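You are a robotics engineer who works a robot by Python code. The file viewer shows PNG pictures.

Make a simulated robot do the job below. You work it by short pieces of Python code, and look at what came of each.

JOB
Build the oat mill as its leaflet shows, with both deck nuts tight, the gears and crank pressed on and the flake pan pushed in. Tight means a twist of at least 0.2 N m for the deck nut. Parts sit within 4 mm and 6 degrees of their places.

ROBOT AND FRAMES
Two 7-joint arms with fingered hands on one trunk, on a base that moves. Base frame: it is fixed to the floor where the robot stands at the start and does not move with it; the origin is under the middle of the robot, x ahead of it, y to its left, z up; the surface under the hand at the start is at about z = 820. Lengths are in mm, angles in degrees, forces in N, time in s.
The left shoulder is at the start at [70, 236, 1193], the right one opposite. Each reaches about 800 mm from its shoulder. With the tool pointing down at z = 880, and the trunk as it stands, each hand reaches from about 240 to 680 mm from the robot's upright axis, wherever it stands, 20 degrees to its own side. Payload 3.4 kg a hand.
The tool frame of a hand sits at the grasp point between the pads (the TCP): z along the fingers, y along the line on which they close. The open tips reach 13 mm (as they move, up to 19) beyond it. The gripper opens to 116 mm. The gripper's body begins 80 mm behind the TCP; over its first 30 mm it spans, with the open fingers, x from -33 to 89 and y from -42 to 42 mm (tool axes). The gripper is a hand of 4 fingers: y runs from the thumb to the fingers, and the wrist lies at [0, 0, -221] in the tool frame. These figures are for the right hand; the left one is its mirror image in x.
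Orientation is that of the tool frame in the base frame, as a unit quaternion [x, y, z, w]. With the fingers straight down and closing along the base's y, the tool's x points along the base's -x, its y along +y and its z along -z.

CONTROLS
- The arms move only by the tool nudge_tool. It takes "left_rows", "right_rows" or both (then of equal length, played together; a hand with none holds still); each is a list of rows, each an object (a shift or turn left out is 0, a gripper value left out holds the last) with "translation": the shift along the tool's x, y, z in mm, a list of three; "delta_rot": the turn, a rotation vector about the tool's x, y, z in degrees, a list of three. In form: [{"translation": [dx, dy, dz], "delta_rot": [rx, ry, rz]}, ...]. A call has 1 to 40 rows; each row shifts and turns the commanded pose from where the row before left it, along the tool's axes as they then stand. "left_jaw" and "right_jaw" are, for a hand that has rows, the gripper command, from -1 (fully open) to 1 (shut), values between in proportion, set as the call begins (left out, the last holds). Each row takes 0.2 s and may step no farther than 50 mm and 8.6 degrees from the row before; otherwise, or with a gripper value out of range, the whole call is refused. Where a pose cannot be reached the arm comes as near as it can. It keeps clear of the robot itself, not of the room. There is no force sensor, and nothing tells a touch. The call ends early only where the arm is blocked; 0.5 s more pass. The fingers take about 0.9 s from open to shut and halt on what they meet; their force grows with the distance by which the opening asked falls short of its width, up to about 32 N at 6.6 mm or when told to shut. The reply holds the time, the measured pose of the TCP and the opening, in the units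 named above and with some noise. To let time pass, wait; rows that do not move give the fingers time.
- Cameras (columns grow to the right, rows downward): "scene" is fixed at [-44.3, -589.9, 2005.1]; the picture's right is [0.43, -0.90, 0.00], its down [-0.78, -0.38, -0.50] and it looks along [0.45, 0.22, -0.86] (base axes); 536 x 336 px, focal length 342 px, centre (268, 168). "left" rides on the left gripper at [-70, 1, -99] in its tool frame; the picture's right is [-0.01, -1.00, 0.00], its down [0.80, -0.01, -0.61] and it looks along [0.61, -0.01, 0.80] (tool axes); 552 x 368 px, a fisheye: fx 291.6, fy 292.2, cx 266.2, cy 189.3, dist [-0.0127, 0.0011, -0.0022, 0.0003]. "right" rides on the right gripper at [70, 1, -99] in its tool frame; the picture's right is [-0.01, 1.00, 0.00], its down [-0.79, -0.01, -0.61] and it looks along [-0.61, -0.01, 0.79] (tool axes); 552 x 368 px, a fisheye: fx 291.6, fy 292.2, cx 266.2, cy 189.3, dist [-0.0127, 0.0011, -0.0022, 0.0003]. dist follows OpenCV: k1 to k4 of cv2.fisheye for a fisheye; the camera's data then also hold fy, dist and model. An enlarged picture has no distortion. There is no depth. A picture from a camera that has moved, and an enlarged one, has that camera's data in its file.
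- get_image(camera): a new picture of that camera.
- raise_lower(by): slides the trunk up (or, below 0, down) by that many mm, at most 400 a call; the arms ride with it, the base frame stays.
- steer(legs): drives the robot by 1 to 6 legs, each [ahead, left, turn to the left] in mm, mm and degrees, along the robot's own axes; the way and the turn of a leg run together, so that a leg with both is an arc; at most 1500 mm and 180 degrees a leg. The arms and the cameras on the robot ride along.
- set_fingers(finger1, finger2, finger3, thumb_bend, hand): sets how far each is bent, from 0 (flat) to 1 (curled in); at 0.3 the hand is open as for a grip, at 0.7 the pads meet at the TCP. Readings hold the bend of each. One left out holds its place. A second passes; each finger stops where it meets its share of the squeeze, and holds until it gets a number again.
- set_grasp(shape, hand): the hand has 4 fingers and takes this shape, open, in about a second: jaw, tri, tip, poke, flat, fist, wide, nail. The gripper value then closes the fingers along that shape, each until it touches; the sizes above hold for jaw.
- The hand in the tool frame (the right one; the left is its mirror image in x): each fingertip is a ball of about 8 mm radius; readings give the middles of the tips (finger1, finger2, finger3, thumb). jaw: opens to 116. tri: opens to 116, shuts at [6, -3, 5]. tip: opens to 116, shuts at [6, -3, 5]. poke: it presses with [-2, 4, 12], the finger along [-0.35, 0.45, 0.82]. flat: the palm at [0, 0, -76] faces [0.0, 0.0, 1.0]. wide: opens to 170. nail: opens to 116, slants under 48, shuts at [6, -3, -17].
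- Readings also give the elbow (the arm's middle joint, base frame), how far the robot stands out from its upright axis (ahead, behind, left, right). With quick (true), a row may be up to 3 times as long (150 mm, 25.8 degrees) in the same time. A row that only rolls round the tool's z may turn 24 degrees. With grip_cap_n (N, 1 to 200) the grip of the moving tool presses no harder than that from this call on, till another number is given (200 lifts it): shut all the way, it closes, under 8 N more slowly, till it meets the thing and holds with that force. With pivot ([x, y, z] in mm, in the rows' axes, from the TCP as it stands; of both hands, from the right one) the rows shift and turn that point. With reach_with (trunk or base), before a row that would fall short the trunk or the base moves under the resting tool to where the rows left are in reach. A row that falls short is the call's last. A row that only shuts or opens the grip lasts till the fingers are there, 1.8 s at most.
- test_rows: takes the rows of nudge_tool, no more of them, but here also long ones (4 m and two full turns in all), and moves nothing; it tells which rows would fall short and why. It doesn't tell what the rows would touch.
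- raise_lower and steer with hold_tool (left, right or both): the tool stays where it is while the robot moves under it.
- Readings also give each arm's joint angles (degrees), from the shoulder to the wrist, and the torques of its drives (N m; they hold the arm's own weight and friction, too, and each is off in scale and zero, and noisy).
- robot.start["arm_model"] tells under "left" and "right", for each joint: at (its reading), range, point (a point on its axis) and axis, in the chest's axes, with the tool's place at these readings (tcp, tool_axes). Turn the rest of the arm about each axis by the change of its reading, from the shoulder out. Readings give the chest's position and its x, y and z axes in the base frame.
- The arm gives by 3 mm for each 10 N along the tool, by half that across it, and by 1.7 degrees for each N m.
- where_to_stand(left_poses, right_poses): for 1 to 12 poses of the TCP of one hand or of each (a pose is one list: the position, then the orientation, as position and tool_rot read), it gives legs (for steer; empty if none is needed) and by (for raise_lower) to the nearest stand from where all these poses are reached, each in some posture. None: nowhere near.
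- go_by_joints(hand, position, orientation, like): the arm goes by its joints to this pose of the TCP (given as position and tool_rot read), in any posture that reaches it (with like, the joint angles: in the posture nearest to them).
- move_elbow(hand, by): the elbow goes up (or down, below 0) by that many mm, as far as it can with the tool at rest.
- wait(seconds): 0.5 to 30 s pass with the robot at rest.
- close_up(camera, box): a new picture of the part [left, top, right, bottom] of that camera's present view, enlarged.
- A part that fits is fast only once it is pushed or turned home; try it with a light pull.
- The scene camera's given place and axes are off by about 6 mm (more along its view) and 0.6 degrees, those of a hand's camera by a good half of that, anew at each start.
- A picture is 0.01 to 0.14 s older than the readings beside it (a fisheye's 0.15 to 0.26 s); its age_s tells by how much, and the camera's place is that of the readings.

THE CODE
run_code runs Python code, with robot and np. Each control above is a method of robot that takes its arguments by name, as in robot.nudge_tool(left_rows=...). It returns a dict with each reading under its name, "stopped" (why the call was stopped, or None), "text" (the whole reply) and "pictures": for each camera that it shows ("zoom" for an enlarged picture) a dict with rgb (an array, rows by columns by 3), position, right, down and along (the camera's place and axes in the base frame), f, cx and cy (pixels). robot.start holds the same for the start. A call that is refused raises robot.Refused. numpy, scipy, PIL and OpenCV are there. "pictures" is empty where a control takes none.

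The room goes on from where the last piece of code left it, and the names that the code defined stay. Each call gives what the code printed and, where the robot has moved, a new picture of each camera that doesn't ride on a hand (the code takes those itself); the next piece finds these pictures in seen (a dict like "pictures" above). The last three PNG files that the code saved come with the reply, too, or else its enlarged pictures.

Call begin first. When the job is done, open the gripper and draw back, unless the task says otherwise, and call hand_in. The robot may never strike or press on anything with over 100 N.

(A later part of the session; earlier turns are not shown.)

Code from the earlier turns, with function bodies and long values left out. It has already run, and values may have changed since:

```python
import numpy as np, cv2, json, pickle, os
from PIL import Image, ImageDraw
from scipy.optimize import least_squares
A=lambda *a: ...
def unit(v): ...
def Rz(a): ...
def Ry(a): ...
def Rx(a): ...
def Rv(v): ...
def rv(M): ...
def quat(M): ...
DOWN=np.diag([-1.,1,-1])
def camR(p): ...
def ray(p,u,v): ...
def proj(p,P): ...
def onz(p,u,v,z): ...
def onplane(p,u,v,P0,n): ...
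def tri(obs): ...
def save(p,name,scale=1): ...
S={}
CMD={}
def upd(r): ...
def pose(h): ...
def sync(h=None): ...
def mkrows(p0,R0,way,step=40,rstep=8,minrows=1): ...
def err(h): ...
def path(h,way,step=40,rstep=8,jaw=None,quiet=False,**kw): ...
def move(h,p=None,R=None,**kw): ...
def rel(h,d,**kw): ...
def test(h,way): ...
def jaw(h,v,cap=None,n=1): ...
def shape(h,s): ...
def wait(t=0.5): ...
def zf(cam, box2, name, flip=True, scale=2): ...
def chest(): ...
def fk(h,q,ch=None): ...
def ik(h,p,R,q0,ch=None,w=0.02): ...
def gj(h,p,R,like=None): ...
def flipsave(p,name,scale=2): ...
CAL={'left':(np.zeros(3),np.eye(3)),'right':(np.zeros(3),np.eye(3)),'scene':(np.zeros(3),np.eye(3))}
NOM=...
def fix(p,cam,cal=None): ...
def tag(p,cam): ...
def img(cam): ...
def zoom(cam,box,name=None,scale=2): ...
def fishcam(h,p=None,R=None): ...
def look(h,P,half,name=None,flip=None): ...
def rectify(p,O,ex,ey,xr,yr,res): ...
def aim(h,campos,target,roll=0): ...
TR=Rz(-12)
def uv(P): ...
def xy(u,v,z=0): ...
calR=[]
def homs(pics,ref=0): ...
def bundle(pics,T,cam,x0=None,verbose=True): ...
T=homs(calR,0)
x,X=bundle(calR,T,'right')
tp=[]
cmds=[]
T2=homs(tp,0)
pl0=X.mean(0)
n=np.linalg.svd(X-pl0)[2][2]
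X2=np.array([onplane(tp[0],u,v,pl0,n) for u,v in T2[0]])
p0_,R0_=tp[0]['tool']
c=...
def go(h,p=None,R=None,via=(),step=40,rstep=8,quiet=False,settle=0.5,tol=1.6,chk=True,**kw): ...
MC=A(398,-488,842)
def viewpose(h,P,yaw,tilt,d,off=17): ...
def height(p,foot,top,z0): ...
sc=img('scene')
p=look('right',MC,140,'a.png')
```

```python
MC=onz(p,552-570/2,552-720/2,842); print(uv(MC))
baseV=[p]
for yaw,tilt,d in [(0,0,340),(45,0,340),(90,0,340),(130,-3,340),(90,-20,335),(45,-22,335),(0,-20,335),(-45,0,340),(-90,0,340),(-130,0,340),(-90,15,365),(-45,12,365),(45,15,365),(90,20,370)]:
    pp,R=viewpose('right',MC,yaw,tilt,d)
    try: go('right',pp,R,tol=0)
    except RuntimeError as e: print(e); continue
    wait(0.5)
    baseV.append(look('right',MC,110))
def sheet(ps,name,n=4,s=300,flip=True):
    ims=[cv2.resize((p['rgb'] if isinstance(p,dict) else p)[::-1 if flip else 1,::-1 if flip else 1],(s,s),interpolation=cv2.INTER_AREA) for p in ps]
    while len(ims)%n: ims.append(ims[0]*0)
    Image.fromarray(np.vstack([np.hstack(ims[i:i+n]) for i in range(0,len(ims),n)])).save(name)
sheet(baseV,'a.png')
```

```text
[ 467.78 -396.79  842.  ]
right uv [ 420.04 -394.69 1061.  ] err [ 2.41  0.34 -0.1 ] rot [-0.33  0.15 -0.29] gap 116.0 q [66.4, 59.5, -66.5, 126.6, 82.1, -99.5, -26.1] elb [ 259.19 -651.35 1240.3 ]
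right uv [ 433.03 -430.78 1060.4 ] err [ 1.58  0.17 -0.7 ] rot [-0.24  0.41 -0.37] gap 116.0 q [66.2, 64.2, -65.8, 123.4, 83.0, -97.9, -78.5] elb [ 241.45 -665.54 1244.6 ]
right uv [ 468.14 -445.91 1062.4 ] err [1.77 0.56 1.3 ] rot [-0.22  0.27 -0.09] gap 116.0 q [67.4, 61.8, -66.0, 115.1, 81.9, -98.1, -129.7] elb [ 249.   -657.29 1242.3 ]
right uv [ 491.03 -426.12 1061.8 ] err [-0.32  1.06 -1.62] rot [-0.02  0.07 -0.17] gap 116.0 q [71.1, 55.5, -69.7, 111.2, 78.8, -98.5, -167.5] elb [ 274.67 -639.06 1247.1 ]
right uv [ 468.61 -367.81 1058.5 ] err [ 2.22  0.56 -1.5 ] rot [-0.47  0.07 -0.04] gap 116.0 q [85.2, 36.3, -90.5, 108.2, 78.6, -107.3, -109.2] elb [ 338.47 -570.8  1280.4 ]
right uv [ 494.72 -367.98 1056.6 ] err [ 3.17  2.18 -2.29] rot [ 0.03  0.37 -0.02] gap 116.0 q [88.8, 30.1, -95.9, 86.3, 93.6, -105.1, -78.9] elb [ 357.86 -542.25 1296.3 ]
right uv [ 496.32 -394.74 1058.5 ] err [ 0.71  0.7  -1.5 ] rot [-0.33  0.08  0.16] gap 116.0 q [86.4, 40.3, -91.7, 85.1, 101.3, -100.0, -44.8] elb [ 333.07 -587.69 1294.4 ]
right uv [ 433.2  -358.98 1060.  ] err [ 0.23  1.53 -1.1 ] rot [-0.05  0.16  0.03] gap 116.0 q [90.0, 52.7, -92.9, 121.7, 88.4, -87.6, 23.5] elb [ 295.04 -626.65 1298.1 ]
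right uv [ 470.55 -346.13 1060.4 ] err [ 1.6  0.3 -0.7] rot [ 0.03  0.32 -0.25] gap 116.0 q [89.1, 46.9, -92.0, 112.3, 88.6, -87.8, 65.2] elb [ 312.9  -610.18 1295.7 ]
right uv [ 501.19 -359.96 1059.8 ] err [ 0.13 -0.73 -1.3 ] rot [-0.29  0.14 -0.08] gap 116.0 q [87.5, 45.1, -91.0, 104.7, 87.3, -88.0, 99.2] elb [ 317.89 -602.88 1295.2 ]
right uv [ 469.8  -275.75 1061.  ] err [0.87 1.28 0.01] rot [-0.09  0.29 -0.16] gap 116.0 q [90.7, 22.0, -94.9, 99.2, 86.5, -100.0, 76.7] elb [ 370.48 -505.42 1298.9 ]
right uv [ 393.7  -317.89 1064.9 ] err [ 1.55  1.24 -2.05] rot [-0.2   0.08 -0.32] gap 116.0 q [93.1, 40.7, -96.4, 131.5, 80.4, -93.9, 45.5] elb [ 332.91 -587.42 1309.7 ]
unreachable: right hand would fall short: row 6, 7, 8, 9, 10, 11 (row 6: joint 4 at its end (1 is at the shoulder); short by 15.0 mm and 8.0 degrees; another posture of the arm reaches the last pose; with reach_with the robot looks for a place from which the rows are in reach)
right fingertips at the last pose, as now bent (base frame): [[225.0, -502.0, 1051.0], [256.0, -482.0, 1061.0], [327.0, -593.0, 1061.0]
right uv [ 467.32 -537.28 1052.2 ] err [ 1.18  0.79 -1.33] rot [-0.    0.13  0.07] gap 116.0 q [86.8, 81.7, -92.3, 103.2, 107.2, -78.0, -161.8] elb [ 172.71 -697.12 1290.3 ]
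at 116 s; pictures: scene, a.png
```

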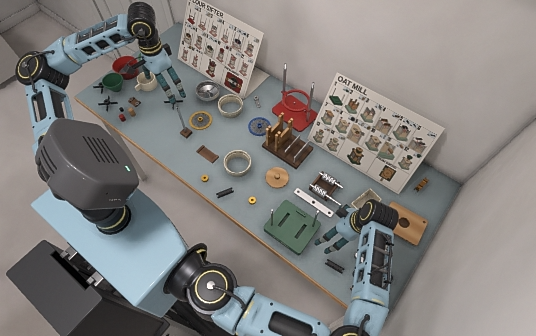

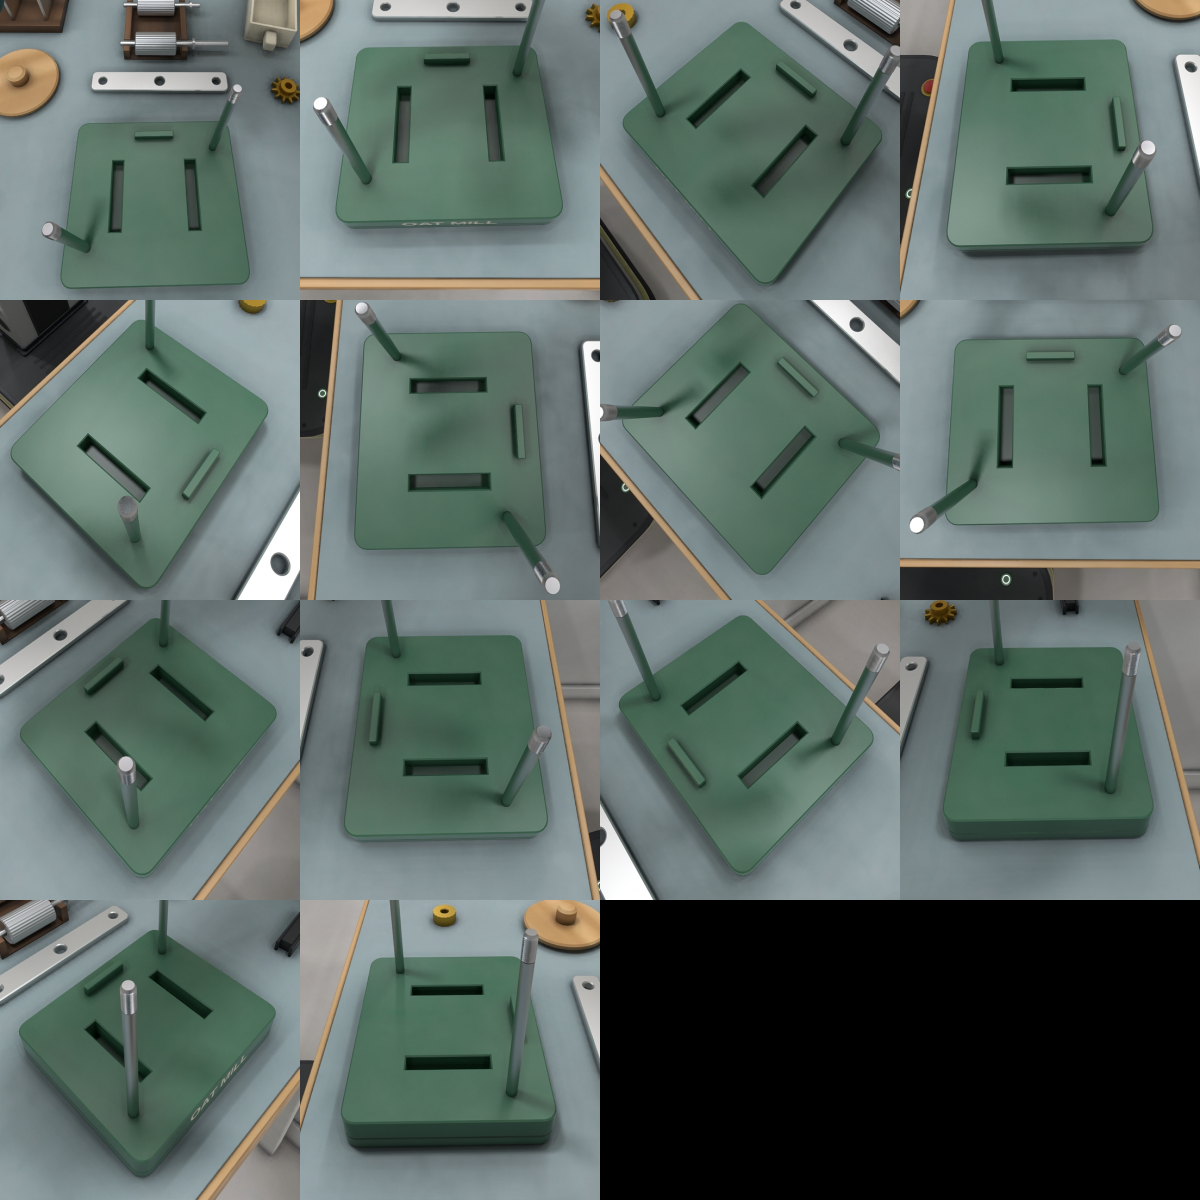

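```python
lib7 = r'''
def grid(im,xs,ys,step=10,lab=2):
    im=Image.fromarray(im.copy()); d=ImageDraw.Draw(im,'RGBA'); rx=xs[1]-xs[0]; ry=ys[1]-ys[0]
    for x in np.arange(np.ceil(min(xs)/step)*step,max(xs),step):
        c=(x-xs[0])/rx; big=round(x/step)%lab==0; d.line([c,0,c,im.height],fill=(255,255,0,70 if big else 30))
        if big: d.text((c+2,2),'%g'%x,fill=(255,40,40,255),font_size=14)
    for y in np.arange(np.ceil(min(ys)/step)*step,max(ys),step):
        c=(y-ys[0])/ry; big=round(y/step)%lab==0; d.line([0,c,im.width,c],fill=(255,255,0,70 if big else 30))
        if big: d.text((2,c+1),'%g'%y,fill=(255,40,40,255),font_size=14)
    return np.array(im)
def gam(im,g): return (255*(im/255.)**g).astype(np.uint8)
def top(p,F,z,half,name=None,c=(0,0),step=10,size=1000,g=1):
    """plan view in frame F=(O,R) at local height z: up = local x, right = -local y; labels: columns -y, rows x"""
    O,R=F; res=2*half/size
    im,xs,ys=rectify(p,O+R[:,2]*z,-R[:,1],R[:,0],(-c[1]-half,-c[1]+half),(c[0]-half,c[0]+half),res)
    im=grid(gam(im,g),-xs,ys,step)
    if name: Image.fromarray(im).save(name)
    return im
def samp(g,uvs):
    uvs=(uvs-0.5).astype(np.float32); return cv2.remap(g,uvs[...,0],uvs[...,1],cv2.INTER_CUBIC,borderValue=np.nan,borderMode=cv2.BORDER_CONSTANT)
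def edges(p,P,N,rng,pol,thr=2.0,first=False):
    """for 3D points P with outward normals N: sub-pixel edge within rng mm; pol -1: darker outward, 1: lighter, 0: any colour step"""
    g=p['rgb'].astype(np.float32); s=np.arange(-rng,rng+1e-6,0.1)
    U=proj(p,(P[:,None,:]+N[:,None,:]*s[None,:,None]).reshape(-1,3)).reshape(len(P),len(s),2)
    V=samp(g,U); from scipy.ndimage import gaussian_filter1d as gf
    D=gf(V,1.5,axis=1,order=1,mode='nearest')*10
    D=np.linalg.norm(D,axis=2)/1.73 if pol==0 else pol*D.mean(2)
    out=np.full((len(P),2),np.nan); off=np.full(len(P),np.nan)
    for i,d in enumerate(D):
        if np.isnan(d).any(): continue
        k=int(np.argmax(d))
        if first:
            c=np.where((d[1:-1]>=d[:-2])&(d[1:-1]>=d[2:])&(d[1:-1]>max(thr,0.35*d[k])))[0]
            if len(c): k=c[0]+1
        if d[k]<thr or k in (0,len(s)-1): continue
        den=d[k-1]-2*d[k]+d[k+1]; f=0.5*(d[k-1]-d[k+1])/den if den<0 else 0
        off[i]=s[k]+0.1*f; out[i]=proj(p,P[i]+N[i]*off[i])
    return out,off
def draw(p,polys,name=None,flip=None,scale=2,g=1):
    flip=(p.get('cam')!='scene') if flip is None else flip
    a=gam(p['rgb'],g); H,W=a.shape[:2]
    im=Image.fromarray(a[::-1,::-1] if flip else a).resize((W*scale,H*scale),Image.LANCZOS); d=ImageDraw.Draw(im,'RGBA')
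    cols=[(255,0,0,200),(0,255,255,200),(255,255,0,200),(255,0,255,200),(0,255,0,200)]
    groups=polys if isinstance(polys,tuple) else (polys,)
    for gi,gp in enumerate(groups):
        for P in gp:
            P=np.atleast_2d(P)
            if ((P-p['position'])@p['along']).min()<5: continue
            u=proj(p,P); u=(A(W,H)-u if flip else u)*scale-0.5
            if len(u)==1: x,y=u[0]; d.line([x-5,y,x+5,y],fill=cols[gi%5]); d.line([x,y-5,x,y+5],fill=cols[gi%5])
            else: d.line([tuple(x) for x in u],fill=cols[gi%5],width=1)
    if name: im.save(name)
    return np.array(im)
def px(p,x,y,flip=None,scale=2):
    """observation tuple from coordinates in a shown (flipped, 2x) picture"""
    flip=(p.get('cam')!='scene') if flip is None else flip
    H,W=p['rgb'].shape[:2]; x=(x+0.5)/scale; y=(y+0.5)/scale
    return (p,W-x,H-y) if flip else (p,x,y)
def W(F,P): return F[0]+np.array(P,float)@F[1].T
def L(F,P): return (np.array(P,float)-F[0])@F[1]
def rectz(x0,x1,y0,y1,z): return np.array([[x0,y0,z],[x1,y0,z],[x1,y1,z],[x0,y1,z],[x0,y0,z]],float)
def boxp(x0,x1,y0,y1,z0,z1): return [rectz(x0,x1,y0,y1,z0),rectz(x0,x1,y0,y1,z1)]+[np.array([[x,y,z0],[x,y,z1]],float) for x in(x0,x1) for y in(y0,y1)]
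def circ(c,r,ax=2,n=48):
    t=np.linspace(0,2*np.pi,n+1); P=np.zeros((n+1,3)); P[:,(ax+1)%3]=r*np.cos(t); P[:,(ax+2)%3]=r*np.sin(t); return P+np.array(c,float)
def WF(F,polys): return [W(F,P) for P in polys]
TF=(np.zeros(3),TR)
'''
open('lib7.py','w').write(lib7); exec(lib7)
F0=(A(MC[0],MC[1],0),TR)
top(baseV[7],F0,848,100,'a.png')
top(baseV[13],F0,848,100,'b.png')
top(baseV[11],F0,848,100,'c.png')
```

```text
at 116 s; pictures: a.png, b.png, c.png
```

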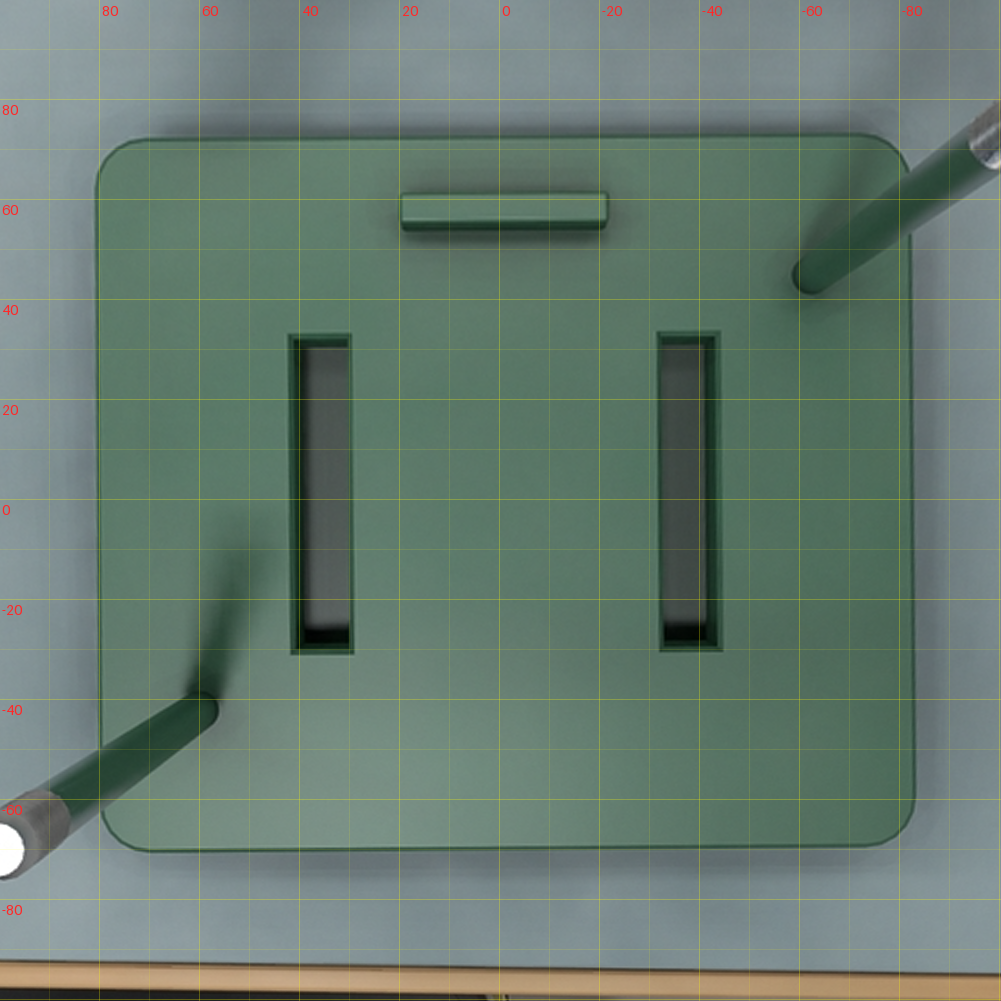

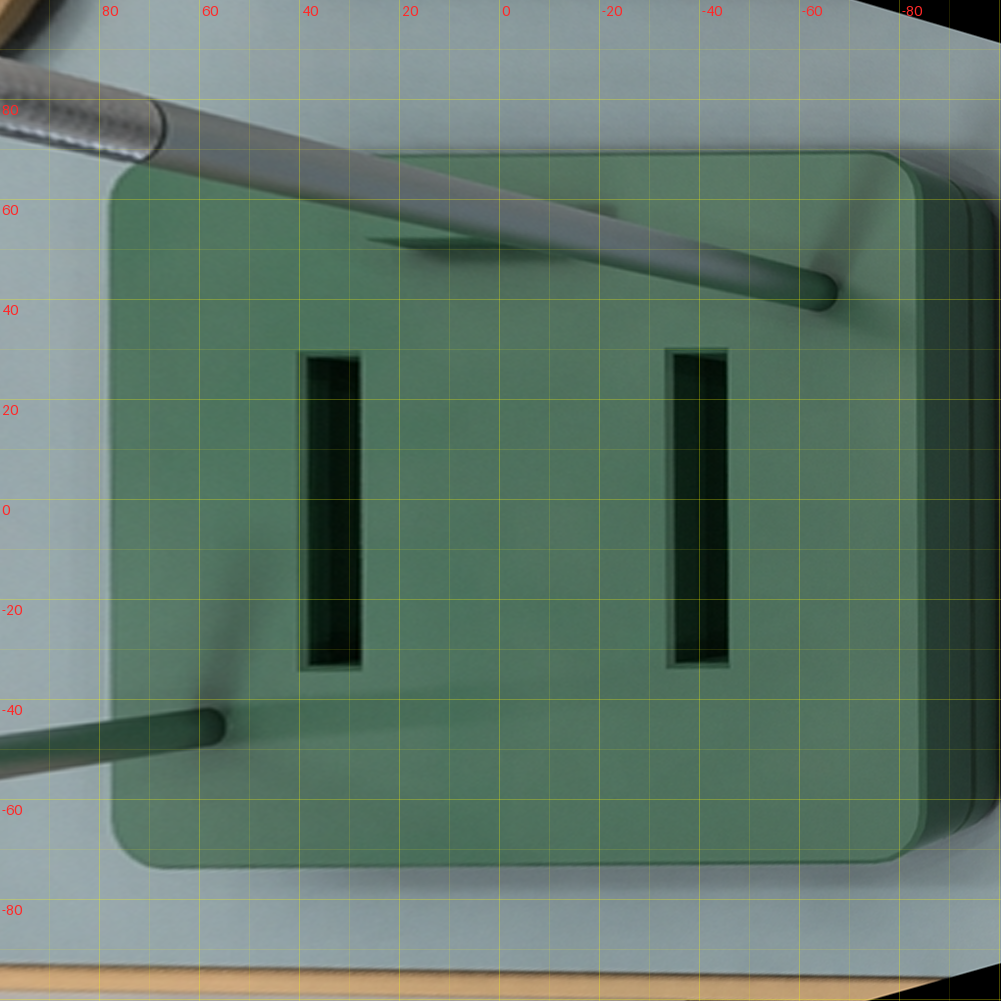

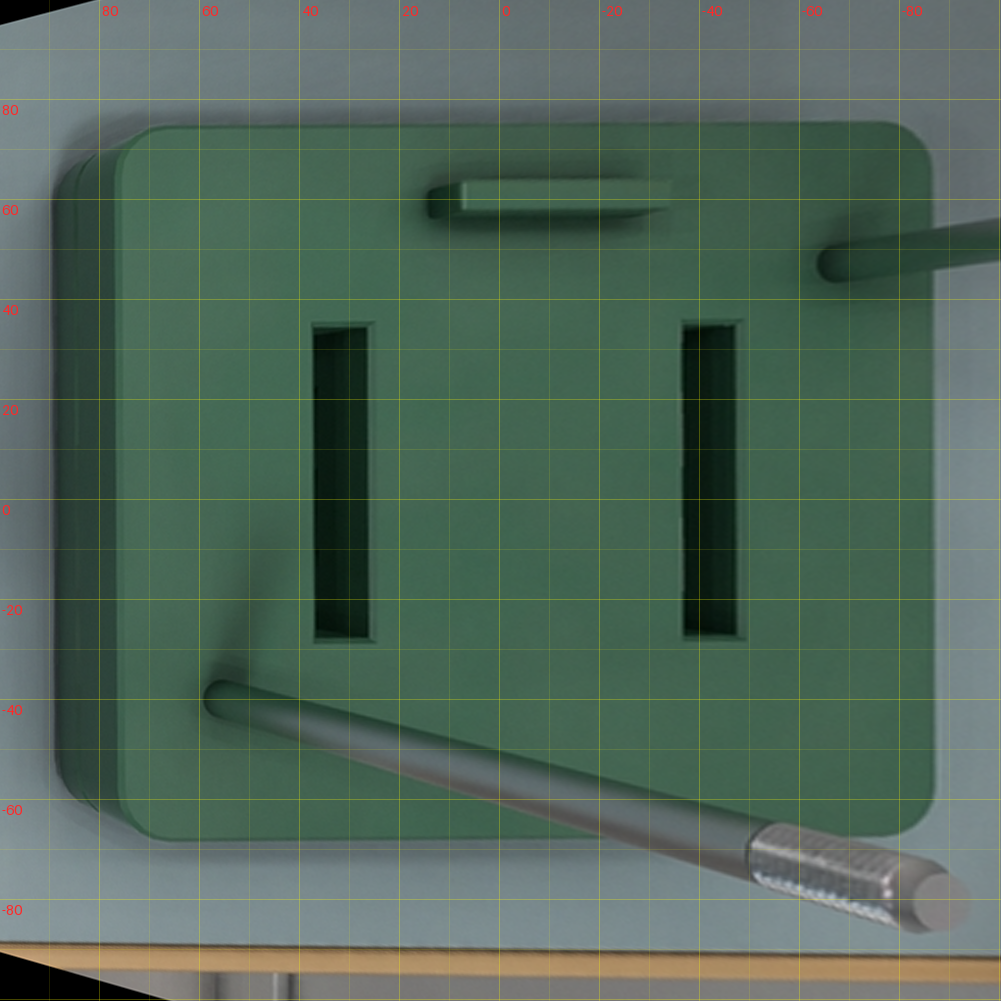

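```python
def base_model(d):
    # d: slot centre y, slot half width, slot half length, base half x, base half y ; returns points and normals (towards the drop)
    sy,sw,sl,bx,by=d; P=[];N=[]
    for s in(-1,1):
        for x in np.linspace(-26,26,9):
            P+= [[x,s*sy+sw,0],[x,s*sy-sw,0]]; N+=[[0,-1,0],[0,1,0]]
        for y in(-3,0,3):
            P+= [[sl,s*sy+y,0],[-sl,s*sy+y,0]]; N+=[[-1,0,0],[1,0,0]]
        for x in np.linspace(-55,55,9): P+=[[x,s*by,0]]; N+=[[0,s,0]]
        for y in np.linspace(-65,65,9): P+=[[s*bx,y,0]]; N+=[[s,0,0]]
    return np.array(P,float),np.array(N,float)
def plane_pts(p,U,z):
    d=np.c_[(U[:,0]-p['cx'])/p['f'],(U[:,1]-p['cy'])/p['f'],np.ones(len(U))]@camR(p).T
    return p['position']+d*((z-p['position'][2])/d[:,2])[:,None]
bd=A(36.8,6.3,32,70.6,80.8); obsB=[]
for p in baseV:
    x=A(MC[0],MC[1],-11.6,1)
    for rng,first in((6,False),(2.5,True),(1.8,True),(1.5,True)):
        P,N=base_model(bd); F=(A(x[0],x[1],848),Rz(x[2]))
        U,off=edges(p,W(F,P*x[3]),N@F[1].T,rng,0 if not first else 0,thr=3,first=first); ok=~np.isnan(off); Q=plane_pts(p,U[ok],848)
        f=lambda x:((L((A(x[0],x[1],848),Rz(x[2])),Q)-P[ok]*x[3])*N[ok]).sum(1)
        x=least_squares(f,x,loss='cauchy',f_scale=0.3 if first else 1).x
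    r=f(x); idx=np.where(ok)[0][abs(r)<0.6]
    print(uv(A(x[0],x[1],0))[:2],x[2],round(x[3],4),len(idx),r[abs(r)<0.6].std().round(2)); obsB.append((idx,U[idx]))
Tl=T[:,(~np.isnan(T[:,:,0])).sum(0)>=9]; Tl=Tl[:,::max(1,Tl.shape[1]//16)]
Xl=np.array([tri([(p,*t[j]) for p,t in zip(calR,Tl) if not np.isnan(t[j,0])])[0] for j in range(Tl.shape[1])])
def pert(p,cam,cal,d):
    q=fix(p,cam,cal); tp_=p['tool'][0]; dR=Rv(d[3:])
    q['position']=tp_+d[:3]+dR@(q['position']-tp_); q['right'],q['down'],q['along']=(dR@camR(q)).T; return q
nb,nl=len(baseV),len(calR)
def res(x):
    cal=(x[:3],Rv(x[3:6])); F=(x[6:9],Rz(x[9])); P,N=base_model(x[10:15]); D=x[15:15+6*(nb+nl)].reshape(-1,6); X=x[15+6*(nb+nl):].reshape(-1,3)
    out=[x[:3]/5,x[3:6]/0.5,(D/A(.5,.5,.5,.07,.07,.07)).ravel()]
    for p,(idx,U),d in zip(baseV,obsB,D):
        Q=plane_pts(pert(p,'right',cal,d),U,x[8]); out.append(((L(F,Q)-P[idx])*N[idx]).sum(1)/0.6)
    for p,t,d in zip(calR,Tl,D[nb:]):
        r=(proj(pert(p,'right',cal,d),X)-t).ravel(); out.append(r[~np.isnan(r)]/0.4)
    return np.concatenate(out)
x0=np.r_[np.zeros(6),MC[0],MC[1],848,-11.6,bd,np.zeros(6*(nb+nl)),Xl.ravel()]
s=least_squares(res,x0,x_scale='jac',max_nfev=8)
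sd=np.sqrt(np.diag(np.linalg.inv(s.jac.T@s.jac)))
print('cal',s.x[:6],sd[:6]); print('base',s.x[6:15],sd[6:15]); print(s.x[15:15+6*(nb+nl)].reshape(-1,6))
```

```text
[ 468.56 -396.58] -11.595061957844715 0.9994 83 0.09
[ 469.48 -397.  ] -11.598131656589292 1.0017 83 0.12
[ 467.51 -397.5 ] -11.665247157376992 1.0033 84 0.18
[ 466.19 -400.62] -11.697569398339098 1.0024 82 0.09
[ 464.32 -400.27] -11.697344044820602 1.0059 83 0.12
[ 466.07 -399.96] -11.604256766939095 1.0032 82 0.07
[ 466.5  -397.12] -11.6788976265341 1.0014 83 0.08
[ 469.31 -397.81] -11.56109248987389 1.002 82 0.06
[ 470.94 -399.19] -11.632383784530912 1.0041 79 0.14
[ 472.25 -400.01] -11.588888045111057 1.0032 75 0.13
[ 470.64 -401.88] -11.646777403540868 1.0024 75 0.17
[ 471.62 -402.54] -11.628707338263577 1.0036 61 0.12
[ 473.11 -399.96] -11.663371048860768 1.0066 73 0.11
[ 465.89 -399.31] -11.592504858579309 0.9994 80 0.1
cal [-1.87 -1.63  5.84  0.   -0.15 -0.11] [0.5  0.58 1.59 0.06 0.11 0.16]
base [ 375.42 -488.73  850.19  -11.62   35.99    6.25   31.37   69.01   79.03] [0.17 0.17 0.59 0.19 0.18 0.04 0.16 0.35 0.4 ]
[[-0.35 -0.13  0.03 -0.01  0.03 -0.01]
 [ 0.05 -0.06  0.3  -0.    0.   -0.01]
 [-0.07  0.14  0.03 -0.01  0.01  0.01]
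 [-0.01  1.04  0.24  0.07  0.    0.02]
 [ 1.07 -0.96 -0.63 -0.09 -0.08  0.01]
 [-0.17 -0.1  -0.02 -0.    0.01 -0.02]
 [-0.03 -0.77  0.39 -0.06  0.01  0.  ]
 [-0.28  0.55  0.2   0.04  0.02 -0.03]
 [ 0.53  0.19 -0.21  0.04 -0.04  0.01]
 [-0.48 -0.64  0.01 -0.03  0.03 -0.01]
 [-0.18 -0.47  0.17 -0.03  0.01  0.02]
 [ 0.26  0.49 -0.23  0.01 -0.01  0.01]
 [-0.34  0.32 -0.82  0.06  0.05  0.01]
 [-0.01  0.38  0.53  0.07 -0.01  0.  ]
 [-0.04 -0.43 -0.35 -0.06  0.04 -0.01]
 [ 0.12 -0.71  0.54  0.01 -0.06 -0.09]
 [-0.13  0.01 -1.15 -0.    0.07 -0.01]
 [-0.33  0.32  0.35  0.04 -0.    0.03]
 [-0.2  -0.4   0.16 -0.02 -0.01 -0.04]
 [ 0.28  0.43 -0.15  0.04 -0.    0.01]
 [ 0.02  0.04  0.47 -0.02 -0.02  0.04]
 [ 0.11 -0.13  0.23  0.06 -0.04 -0.04]
 [ 0.15  0.38 -0.76 -0.01  0.03  0.06]
 [ 0.02  0.49  0.67 -0.02 -0.04  0.06]]
at 116 s; pictures: none, as the robot has not moved
```

```python
CAL['right']=(s.x[:3].copy(),Rv(s.x[3:6])); MF=(s.x[6:9].copy(),Rz(s.x[9])); bd=s.x[10:15].copy()
baseV=[fix(p,'right') for p in baseV]
def sphere(p,C,r):
    d=unit(C-p['position']); a=unit(np.cross(d,[0.3,0.5,1])); b=np.cross(d,a); t=np.linspace(0,2*np.pi,41)[:,None]
    return C+r*(np.cos(t)*a+np.sin(t)*b)
def tips(p,h):
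    return [sphere(p,W(p['tool'],t),8) for t in S[h+'_fingertips']]
go('right',xy(520,-300,1090),TR@DOWN)
p=zoom('right',[76,0,442,366]); draw(p,tips(p,'right'),'a.png')
RK=xy(755,-205,900)
pp,R=viewpose('right',RK,0,15,300); print(uv(pp))
go('right',pp,R)
rk1=look('right',RK,110,'b.png')
```

```text
right uv [ 519.11 -300.95 1089.1 ] err [-1.06 -0.74 -0.9 ] rot [-0.13 -0.1   0.07] gap 116.0 q [99.1, 32.9, -98.2, 96.2, 96.9, -85.9, -27.9] elb [ 348.33 -555.11 1332.7 ]
[ 673.29 -204.   1066.19]
right uv [ 674.52 -204.32 1065.  ] err [ 1.14 -0.57 -1.19] rot [ 0.22 -0.27  0.45] gap 116.0 q [92.3, 0.8, -98.6, 47.6, 86.3, -74.4, -42.4] elb [ 379.31 -403.66 1300.9 ]
at 126 s; pictures: scene, a.png, b.png
```

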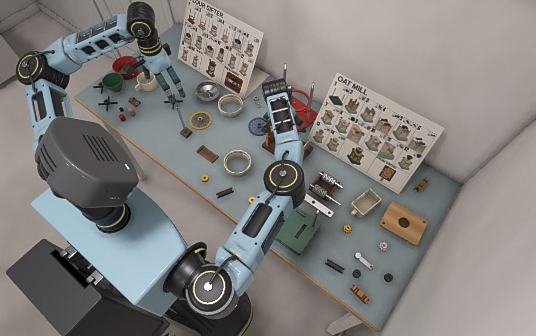

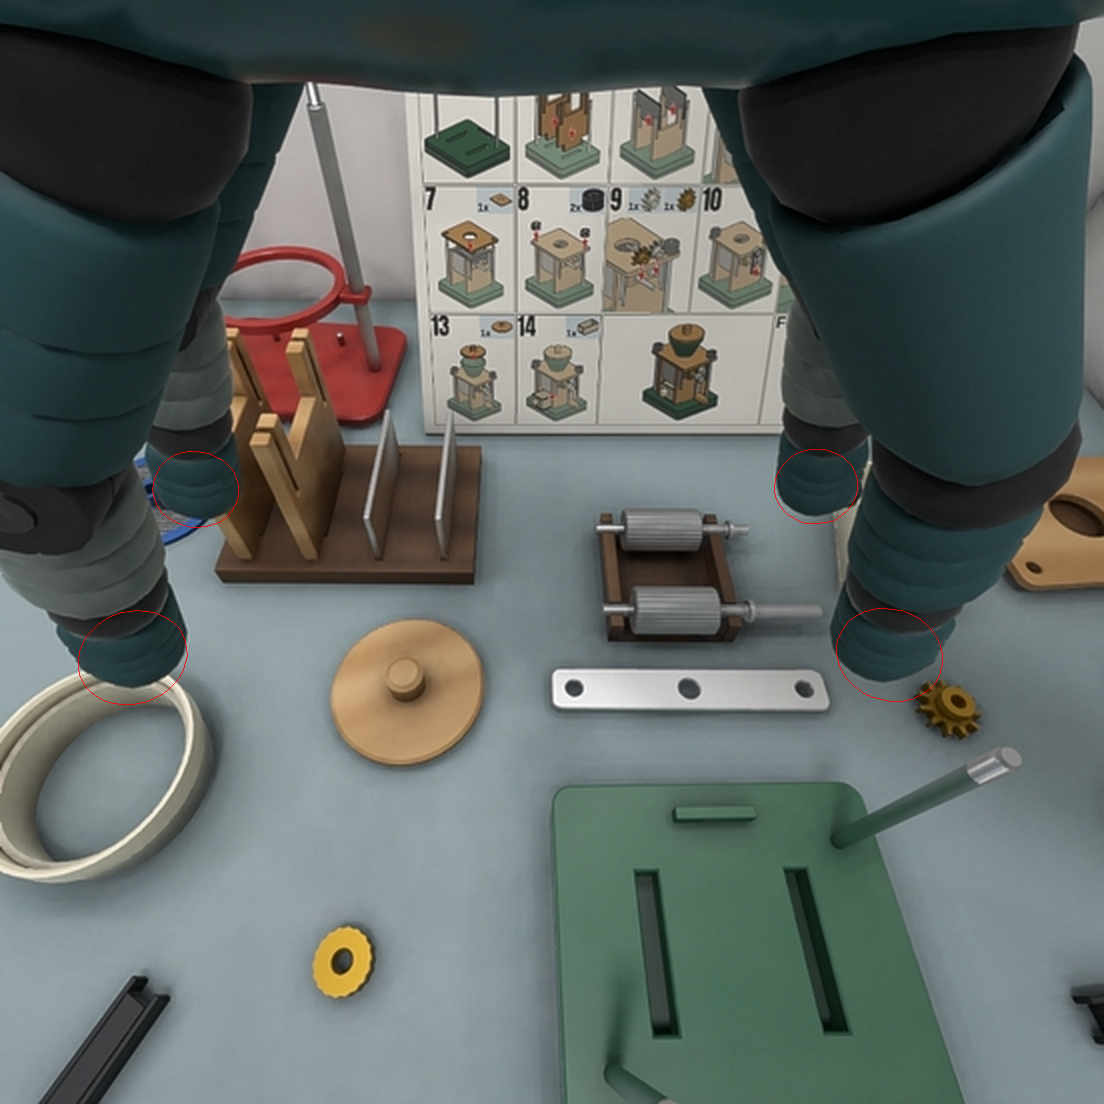

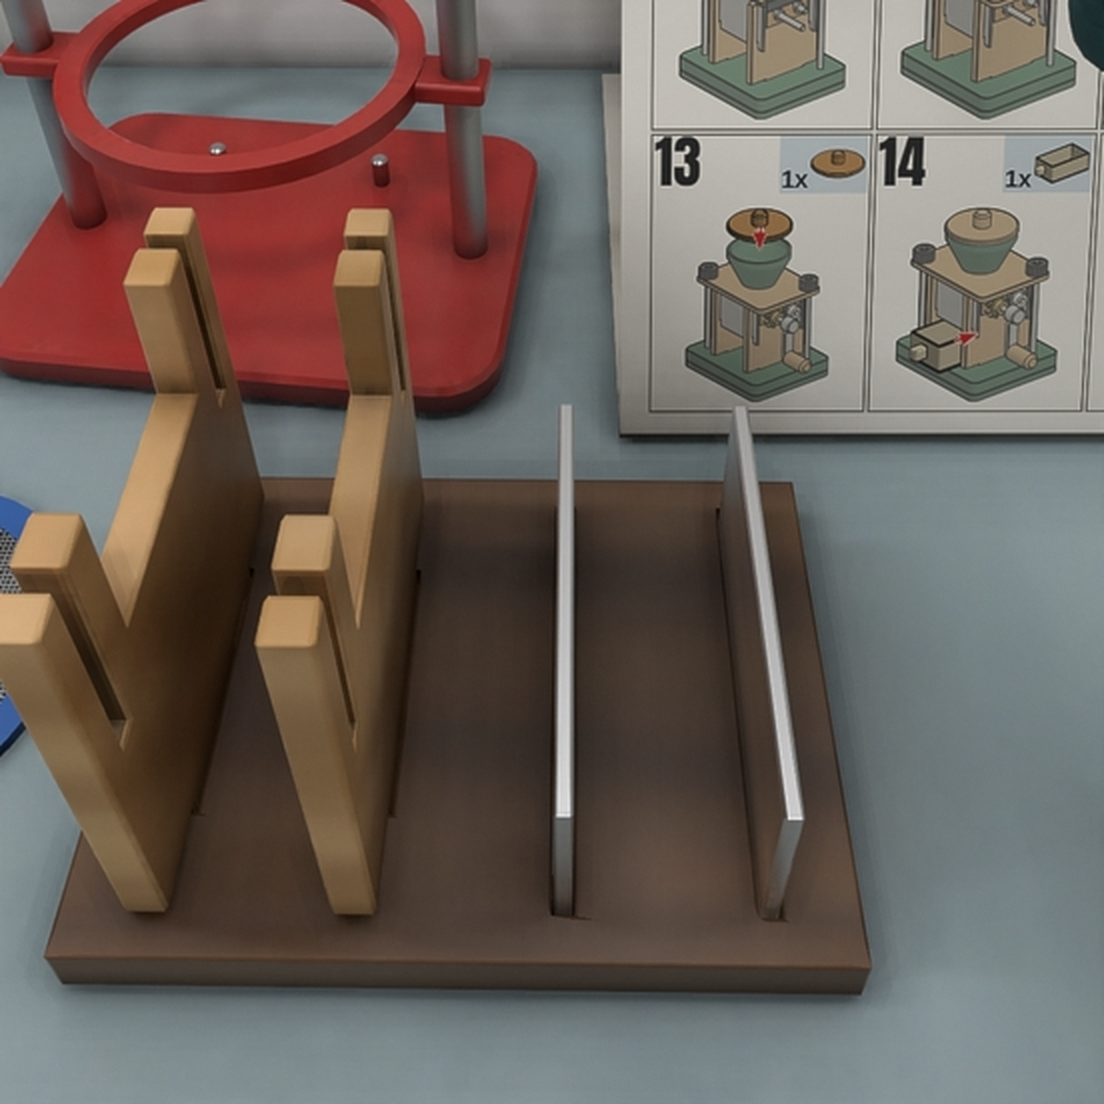

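```python
def fit_base(p,F=None,use=None,rngs=((4,False),(2.0,True),(1.3,True),(1.2,True)),name=None):
    F=MF if F is None else F; x=A(F[0][0],F[0][1],rv(F[1])[2]); P,N=base_model(bd)
    if use is not None: k=use(P); P,N=P[k],N[k]
    z=F[0][2]
    for rng,first in rngs:
        G=(A(x[0],x[1],z),Rz(x[2]))
        U,off=edges(p,W(G,P),N@G[1].T,rng,0,thr=3,first=first); ok=~np.isnan(off); Q=plane_pts(p,U[ok],z)
        f=lambda x:((L((A(x[0],x[1],z),Rz(x[2])),Q)-P[ok])*N[ok]).sum(1)
        x=least_squares(f,x,loss='cauchy',f_scale=0.3 if first else 1).x
    r=f(x); G=(A(x[0],x[1],z),Rz(x[2]))
    print('base fit: shift',L(F,G[0])[:2],'yaw',round(x[2],2),'n',(abs(r)<0.6).sum(),'/',len(P),'sd',r[abs(r)<0.6].std().round(2))
    if name: draw(p,([q for q in Q[abs(r)<0.6]],[q for q in Q[abs(r)>=0.6]]),name)
    return G
def drive(du,dv,turn=0):
    r=upd(robot.steer(legs=[[float(du),float(dv),float(turn)]])); wait(0.5); sync()
    x,y,hd=S['robot x, y, heading']; print('robot uv',uv([x,y,0])[:2],hd,'stands out',S['stands out'],'right',uv(pose('right')[0]),'left',uv(pose('left')[0]))
def trunk(by,**kw):
    upd(robot.raise_lower(by=float(by),**kw)); wait(0.5); sync(); print('chest',uv(S['chest position']),'right',uv(pose('right')[0]),'left',uv(pose('left')[0]))
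go('right',xy(400,-380,1100),TR@DOWN,via=[(xy(550,-300,1100),None)])
fit_base(look('right',MF[0],110))
print(uv(pose('left')[0]))
drive(160,40)
go('right',xy(510,-390,1070),TR@Ry(15)@DOWN)
G=fit_base(look('right',MF[0],110),rngs=((10,False),(4,False),(2.0,True),(1.3,True)),name='a.png')
```

```text
right uv [ 400.86 -379.96 1099.  ] err [ 0.85 -0.14 -1.  ] rot [-0.05 -0.46  0.18] gap 116.0 q [108.1, 59.8, -102.7, 130.5, 98.4, -86.3, -21.1] elb [ 259.79 -651.32 1335.4 ]
base fit: shift [1.51 0.91] yaw -11.6 n 81 / 84 sd 0.12
[ 473.5   104.12 1230.3 ]
robot uv [ 201.18 -150.97] -12.4 stands out [481.0, 263.0, 538.0, 522.0] right [ 562.56 -338.43 1099.5 ] left [ 633.87  143.22 1229.4 ]
right uv [ 511.12 -389.85 1069.1 ] err [ 1.13 -0.09 -0.9 ] rot [0.16 0.   0.05] gap 116.0 q [103.4, 69.2, -105.8, 129.9, 104.4, -92.1, -30.9] elb [ 387.84 -635.66 1312.  ]
base fit: shift [ 0.85 -0.32] yaw -11.61 n 83 / 84 sd 0.07
at 136 s; pictures: scene, a.png
```

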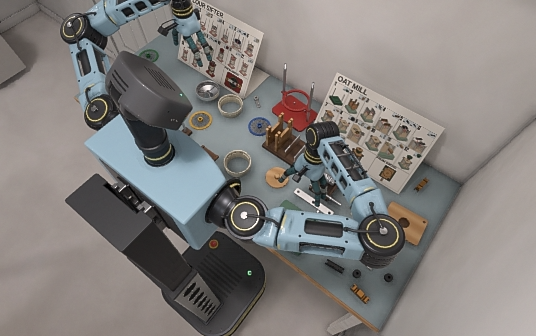

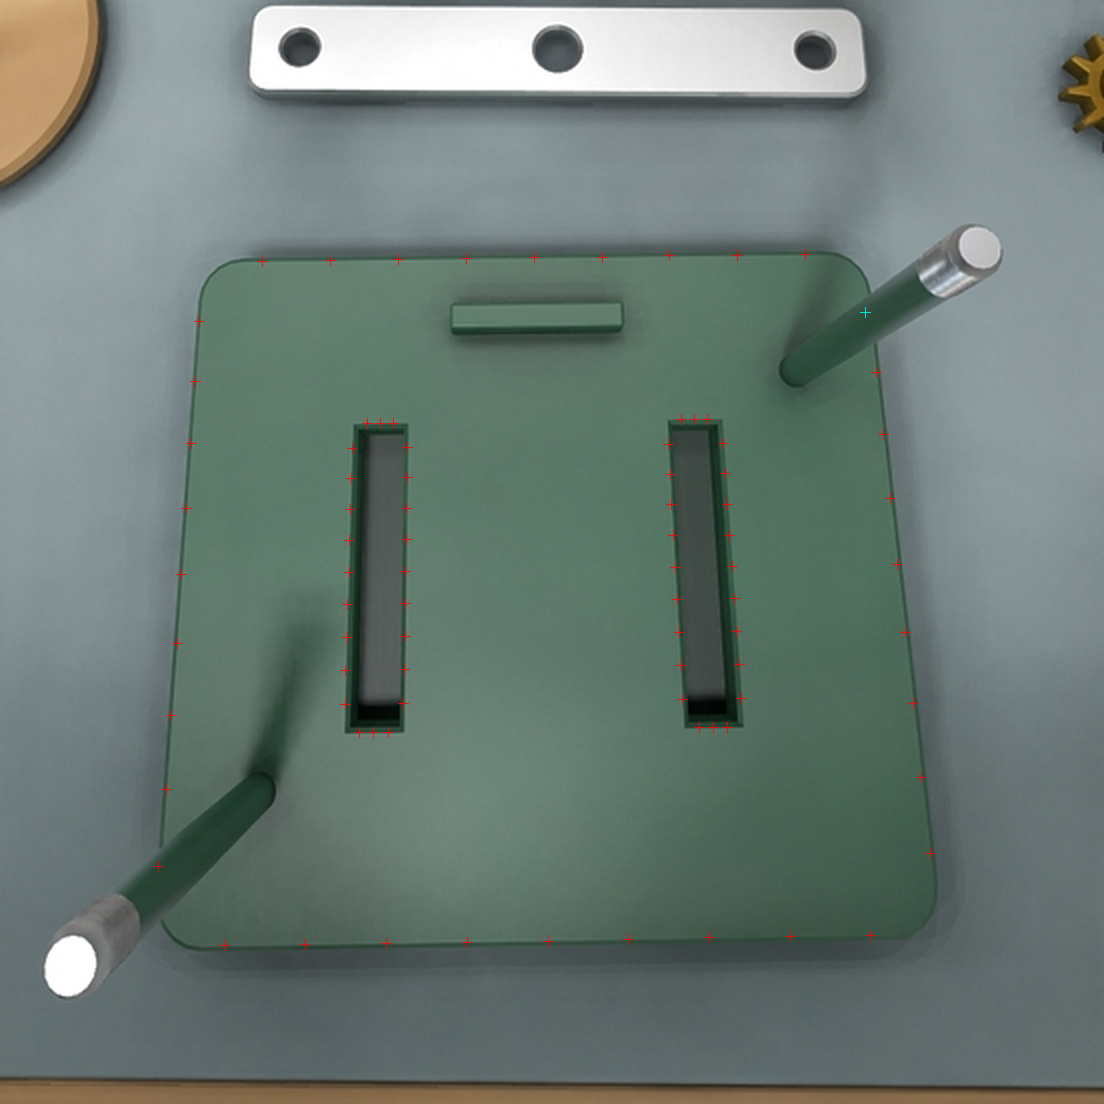

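```python
RK=xy(755,-205,895)
rkV=[rk1]
for yaw,tilt,d,nm in [(0,-5,290,'a.png'),(70,15,300,'b.png'),(-65,15,300,'c.png')]:
    pp,R=viewpose('right',RK,yaw,tilt,d); print(uv(pp))
    try: go('right',pp,R)
    except RuntimeError as e: print(e); continue
    rkV.append(look('right',RK,100,nm))
```

```text
[ 737.76 -204.07 1069.49]
right uv [ 738.85 -205.37 1070.4 ] err [ 0.79 -1.5   0.91] rot [-0.09 -0.38  0.28] gap 116.0 q [97.1, 12.6, -101.2, 65.3, 103.9, -87.1, -39.5] elb [ 538.56 -425.12 1319.5 ]
[ 726.12 -281.44 1061.19]
right uv [ 724.74 -281.37 1061.1 ] err [-1.34  0.36 -0.09] rot [ 0.23 -0.26  0.09] gap 116.0 q [92.7, 42.2, -96.5, 94.1, 96.7, -70.6, -110.0] elb [ 490.07 -553.91 1300.8 ]
[ 721.37 -130.53 1061.19]
right uv [ 722.14 -131.12 1062.  ] err [ 0.63 -0.74  0.81] rot [ 0.06 -0.31  0.16] gap 116.0 q [95.9, -4.8, -101.4, 61.5, 89.0, -91.6, 40.1] elb [ 537.76 -342.48 1312.6 ]
at 150 s; pictures: scene, a.png, b.png, c.png
```

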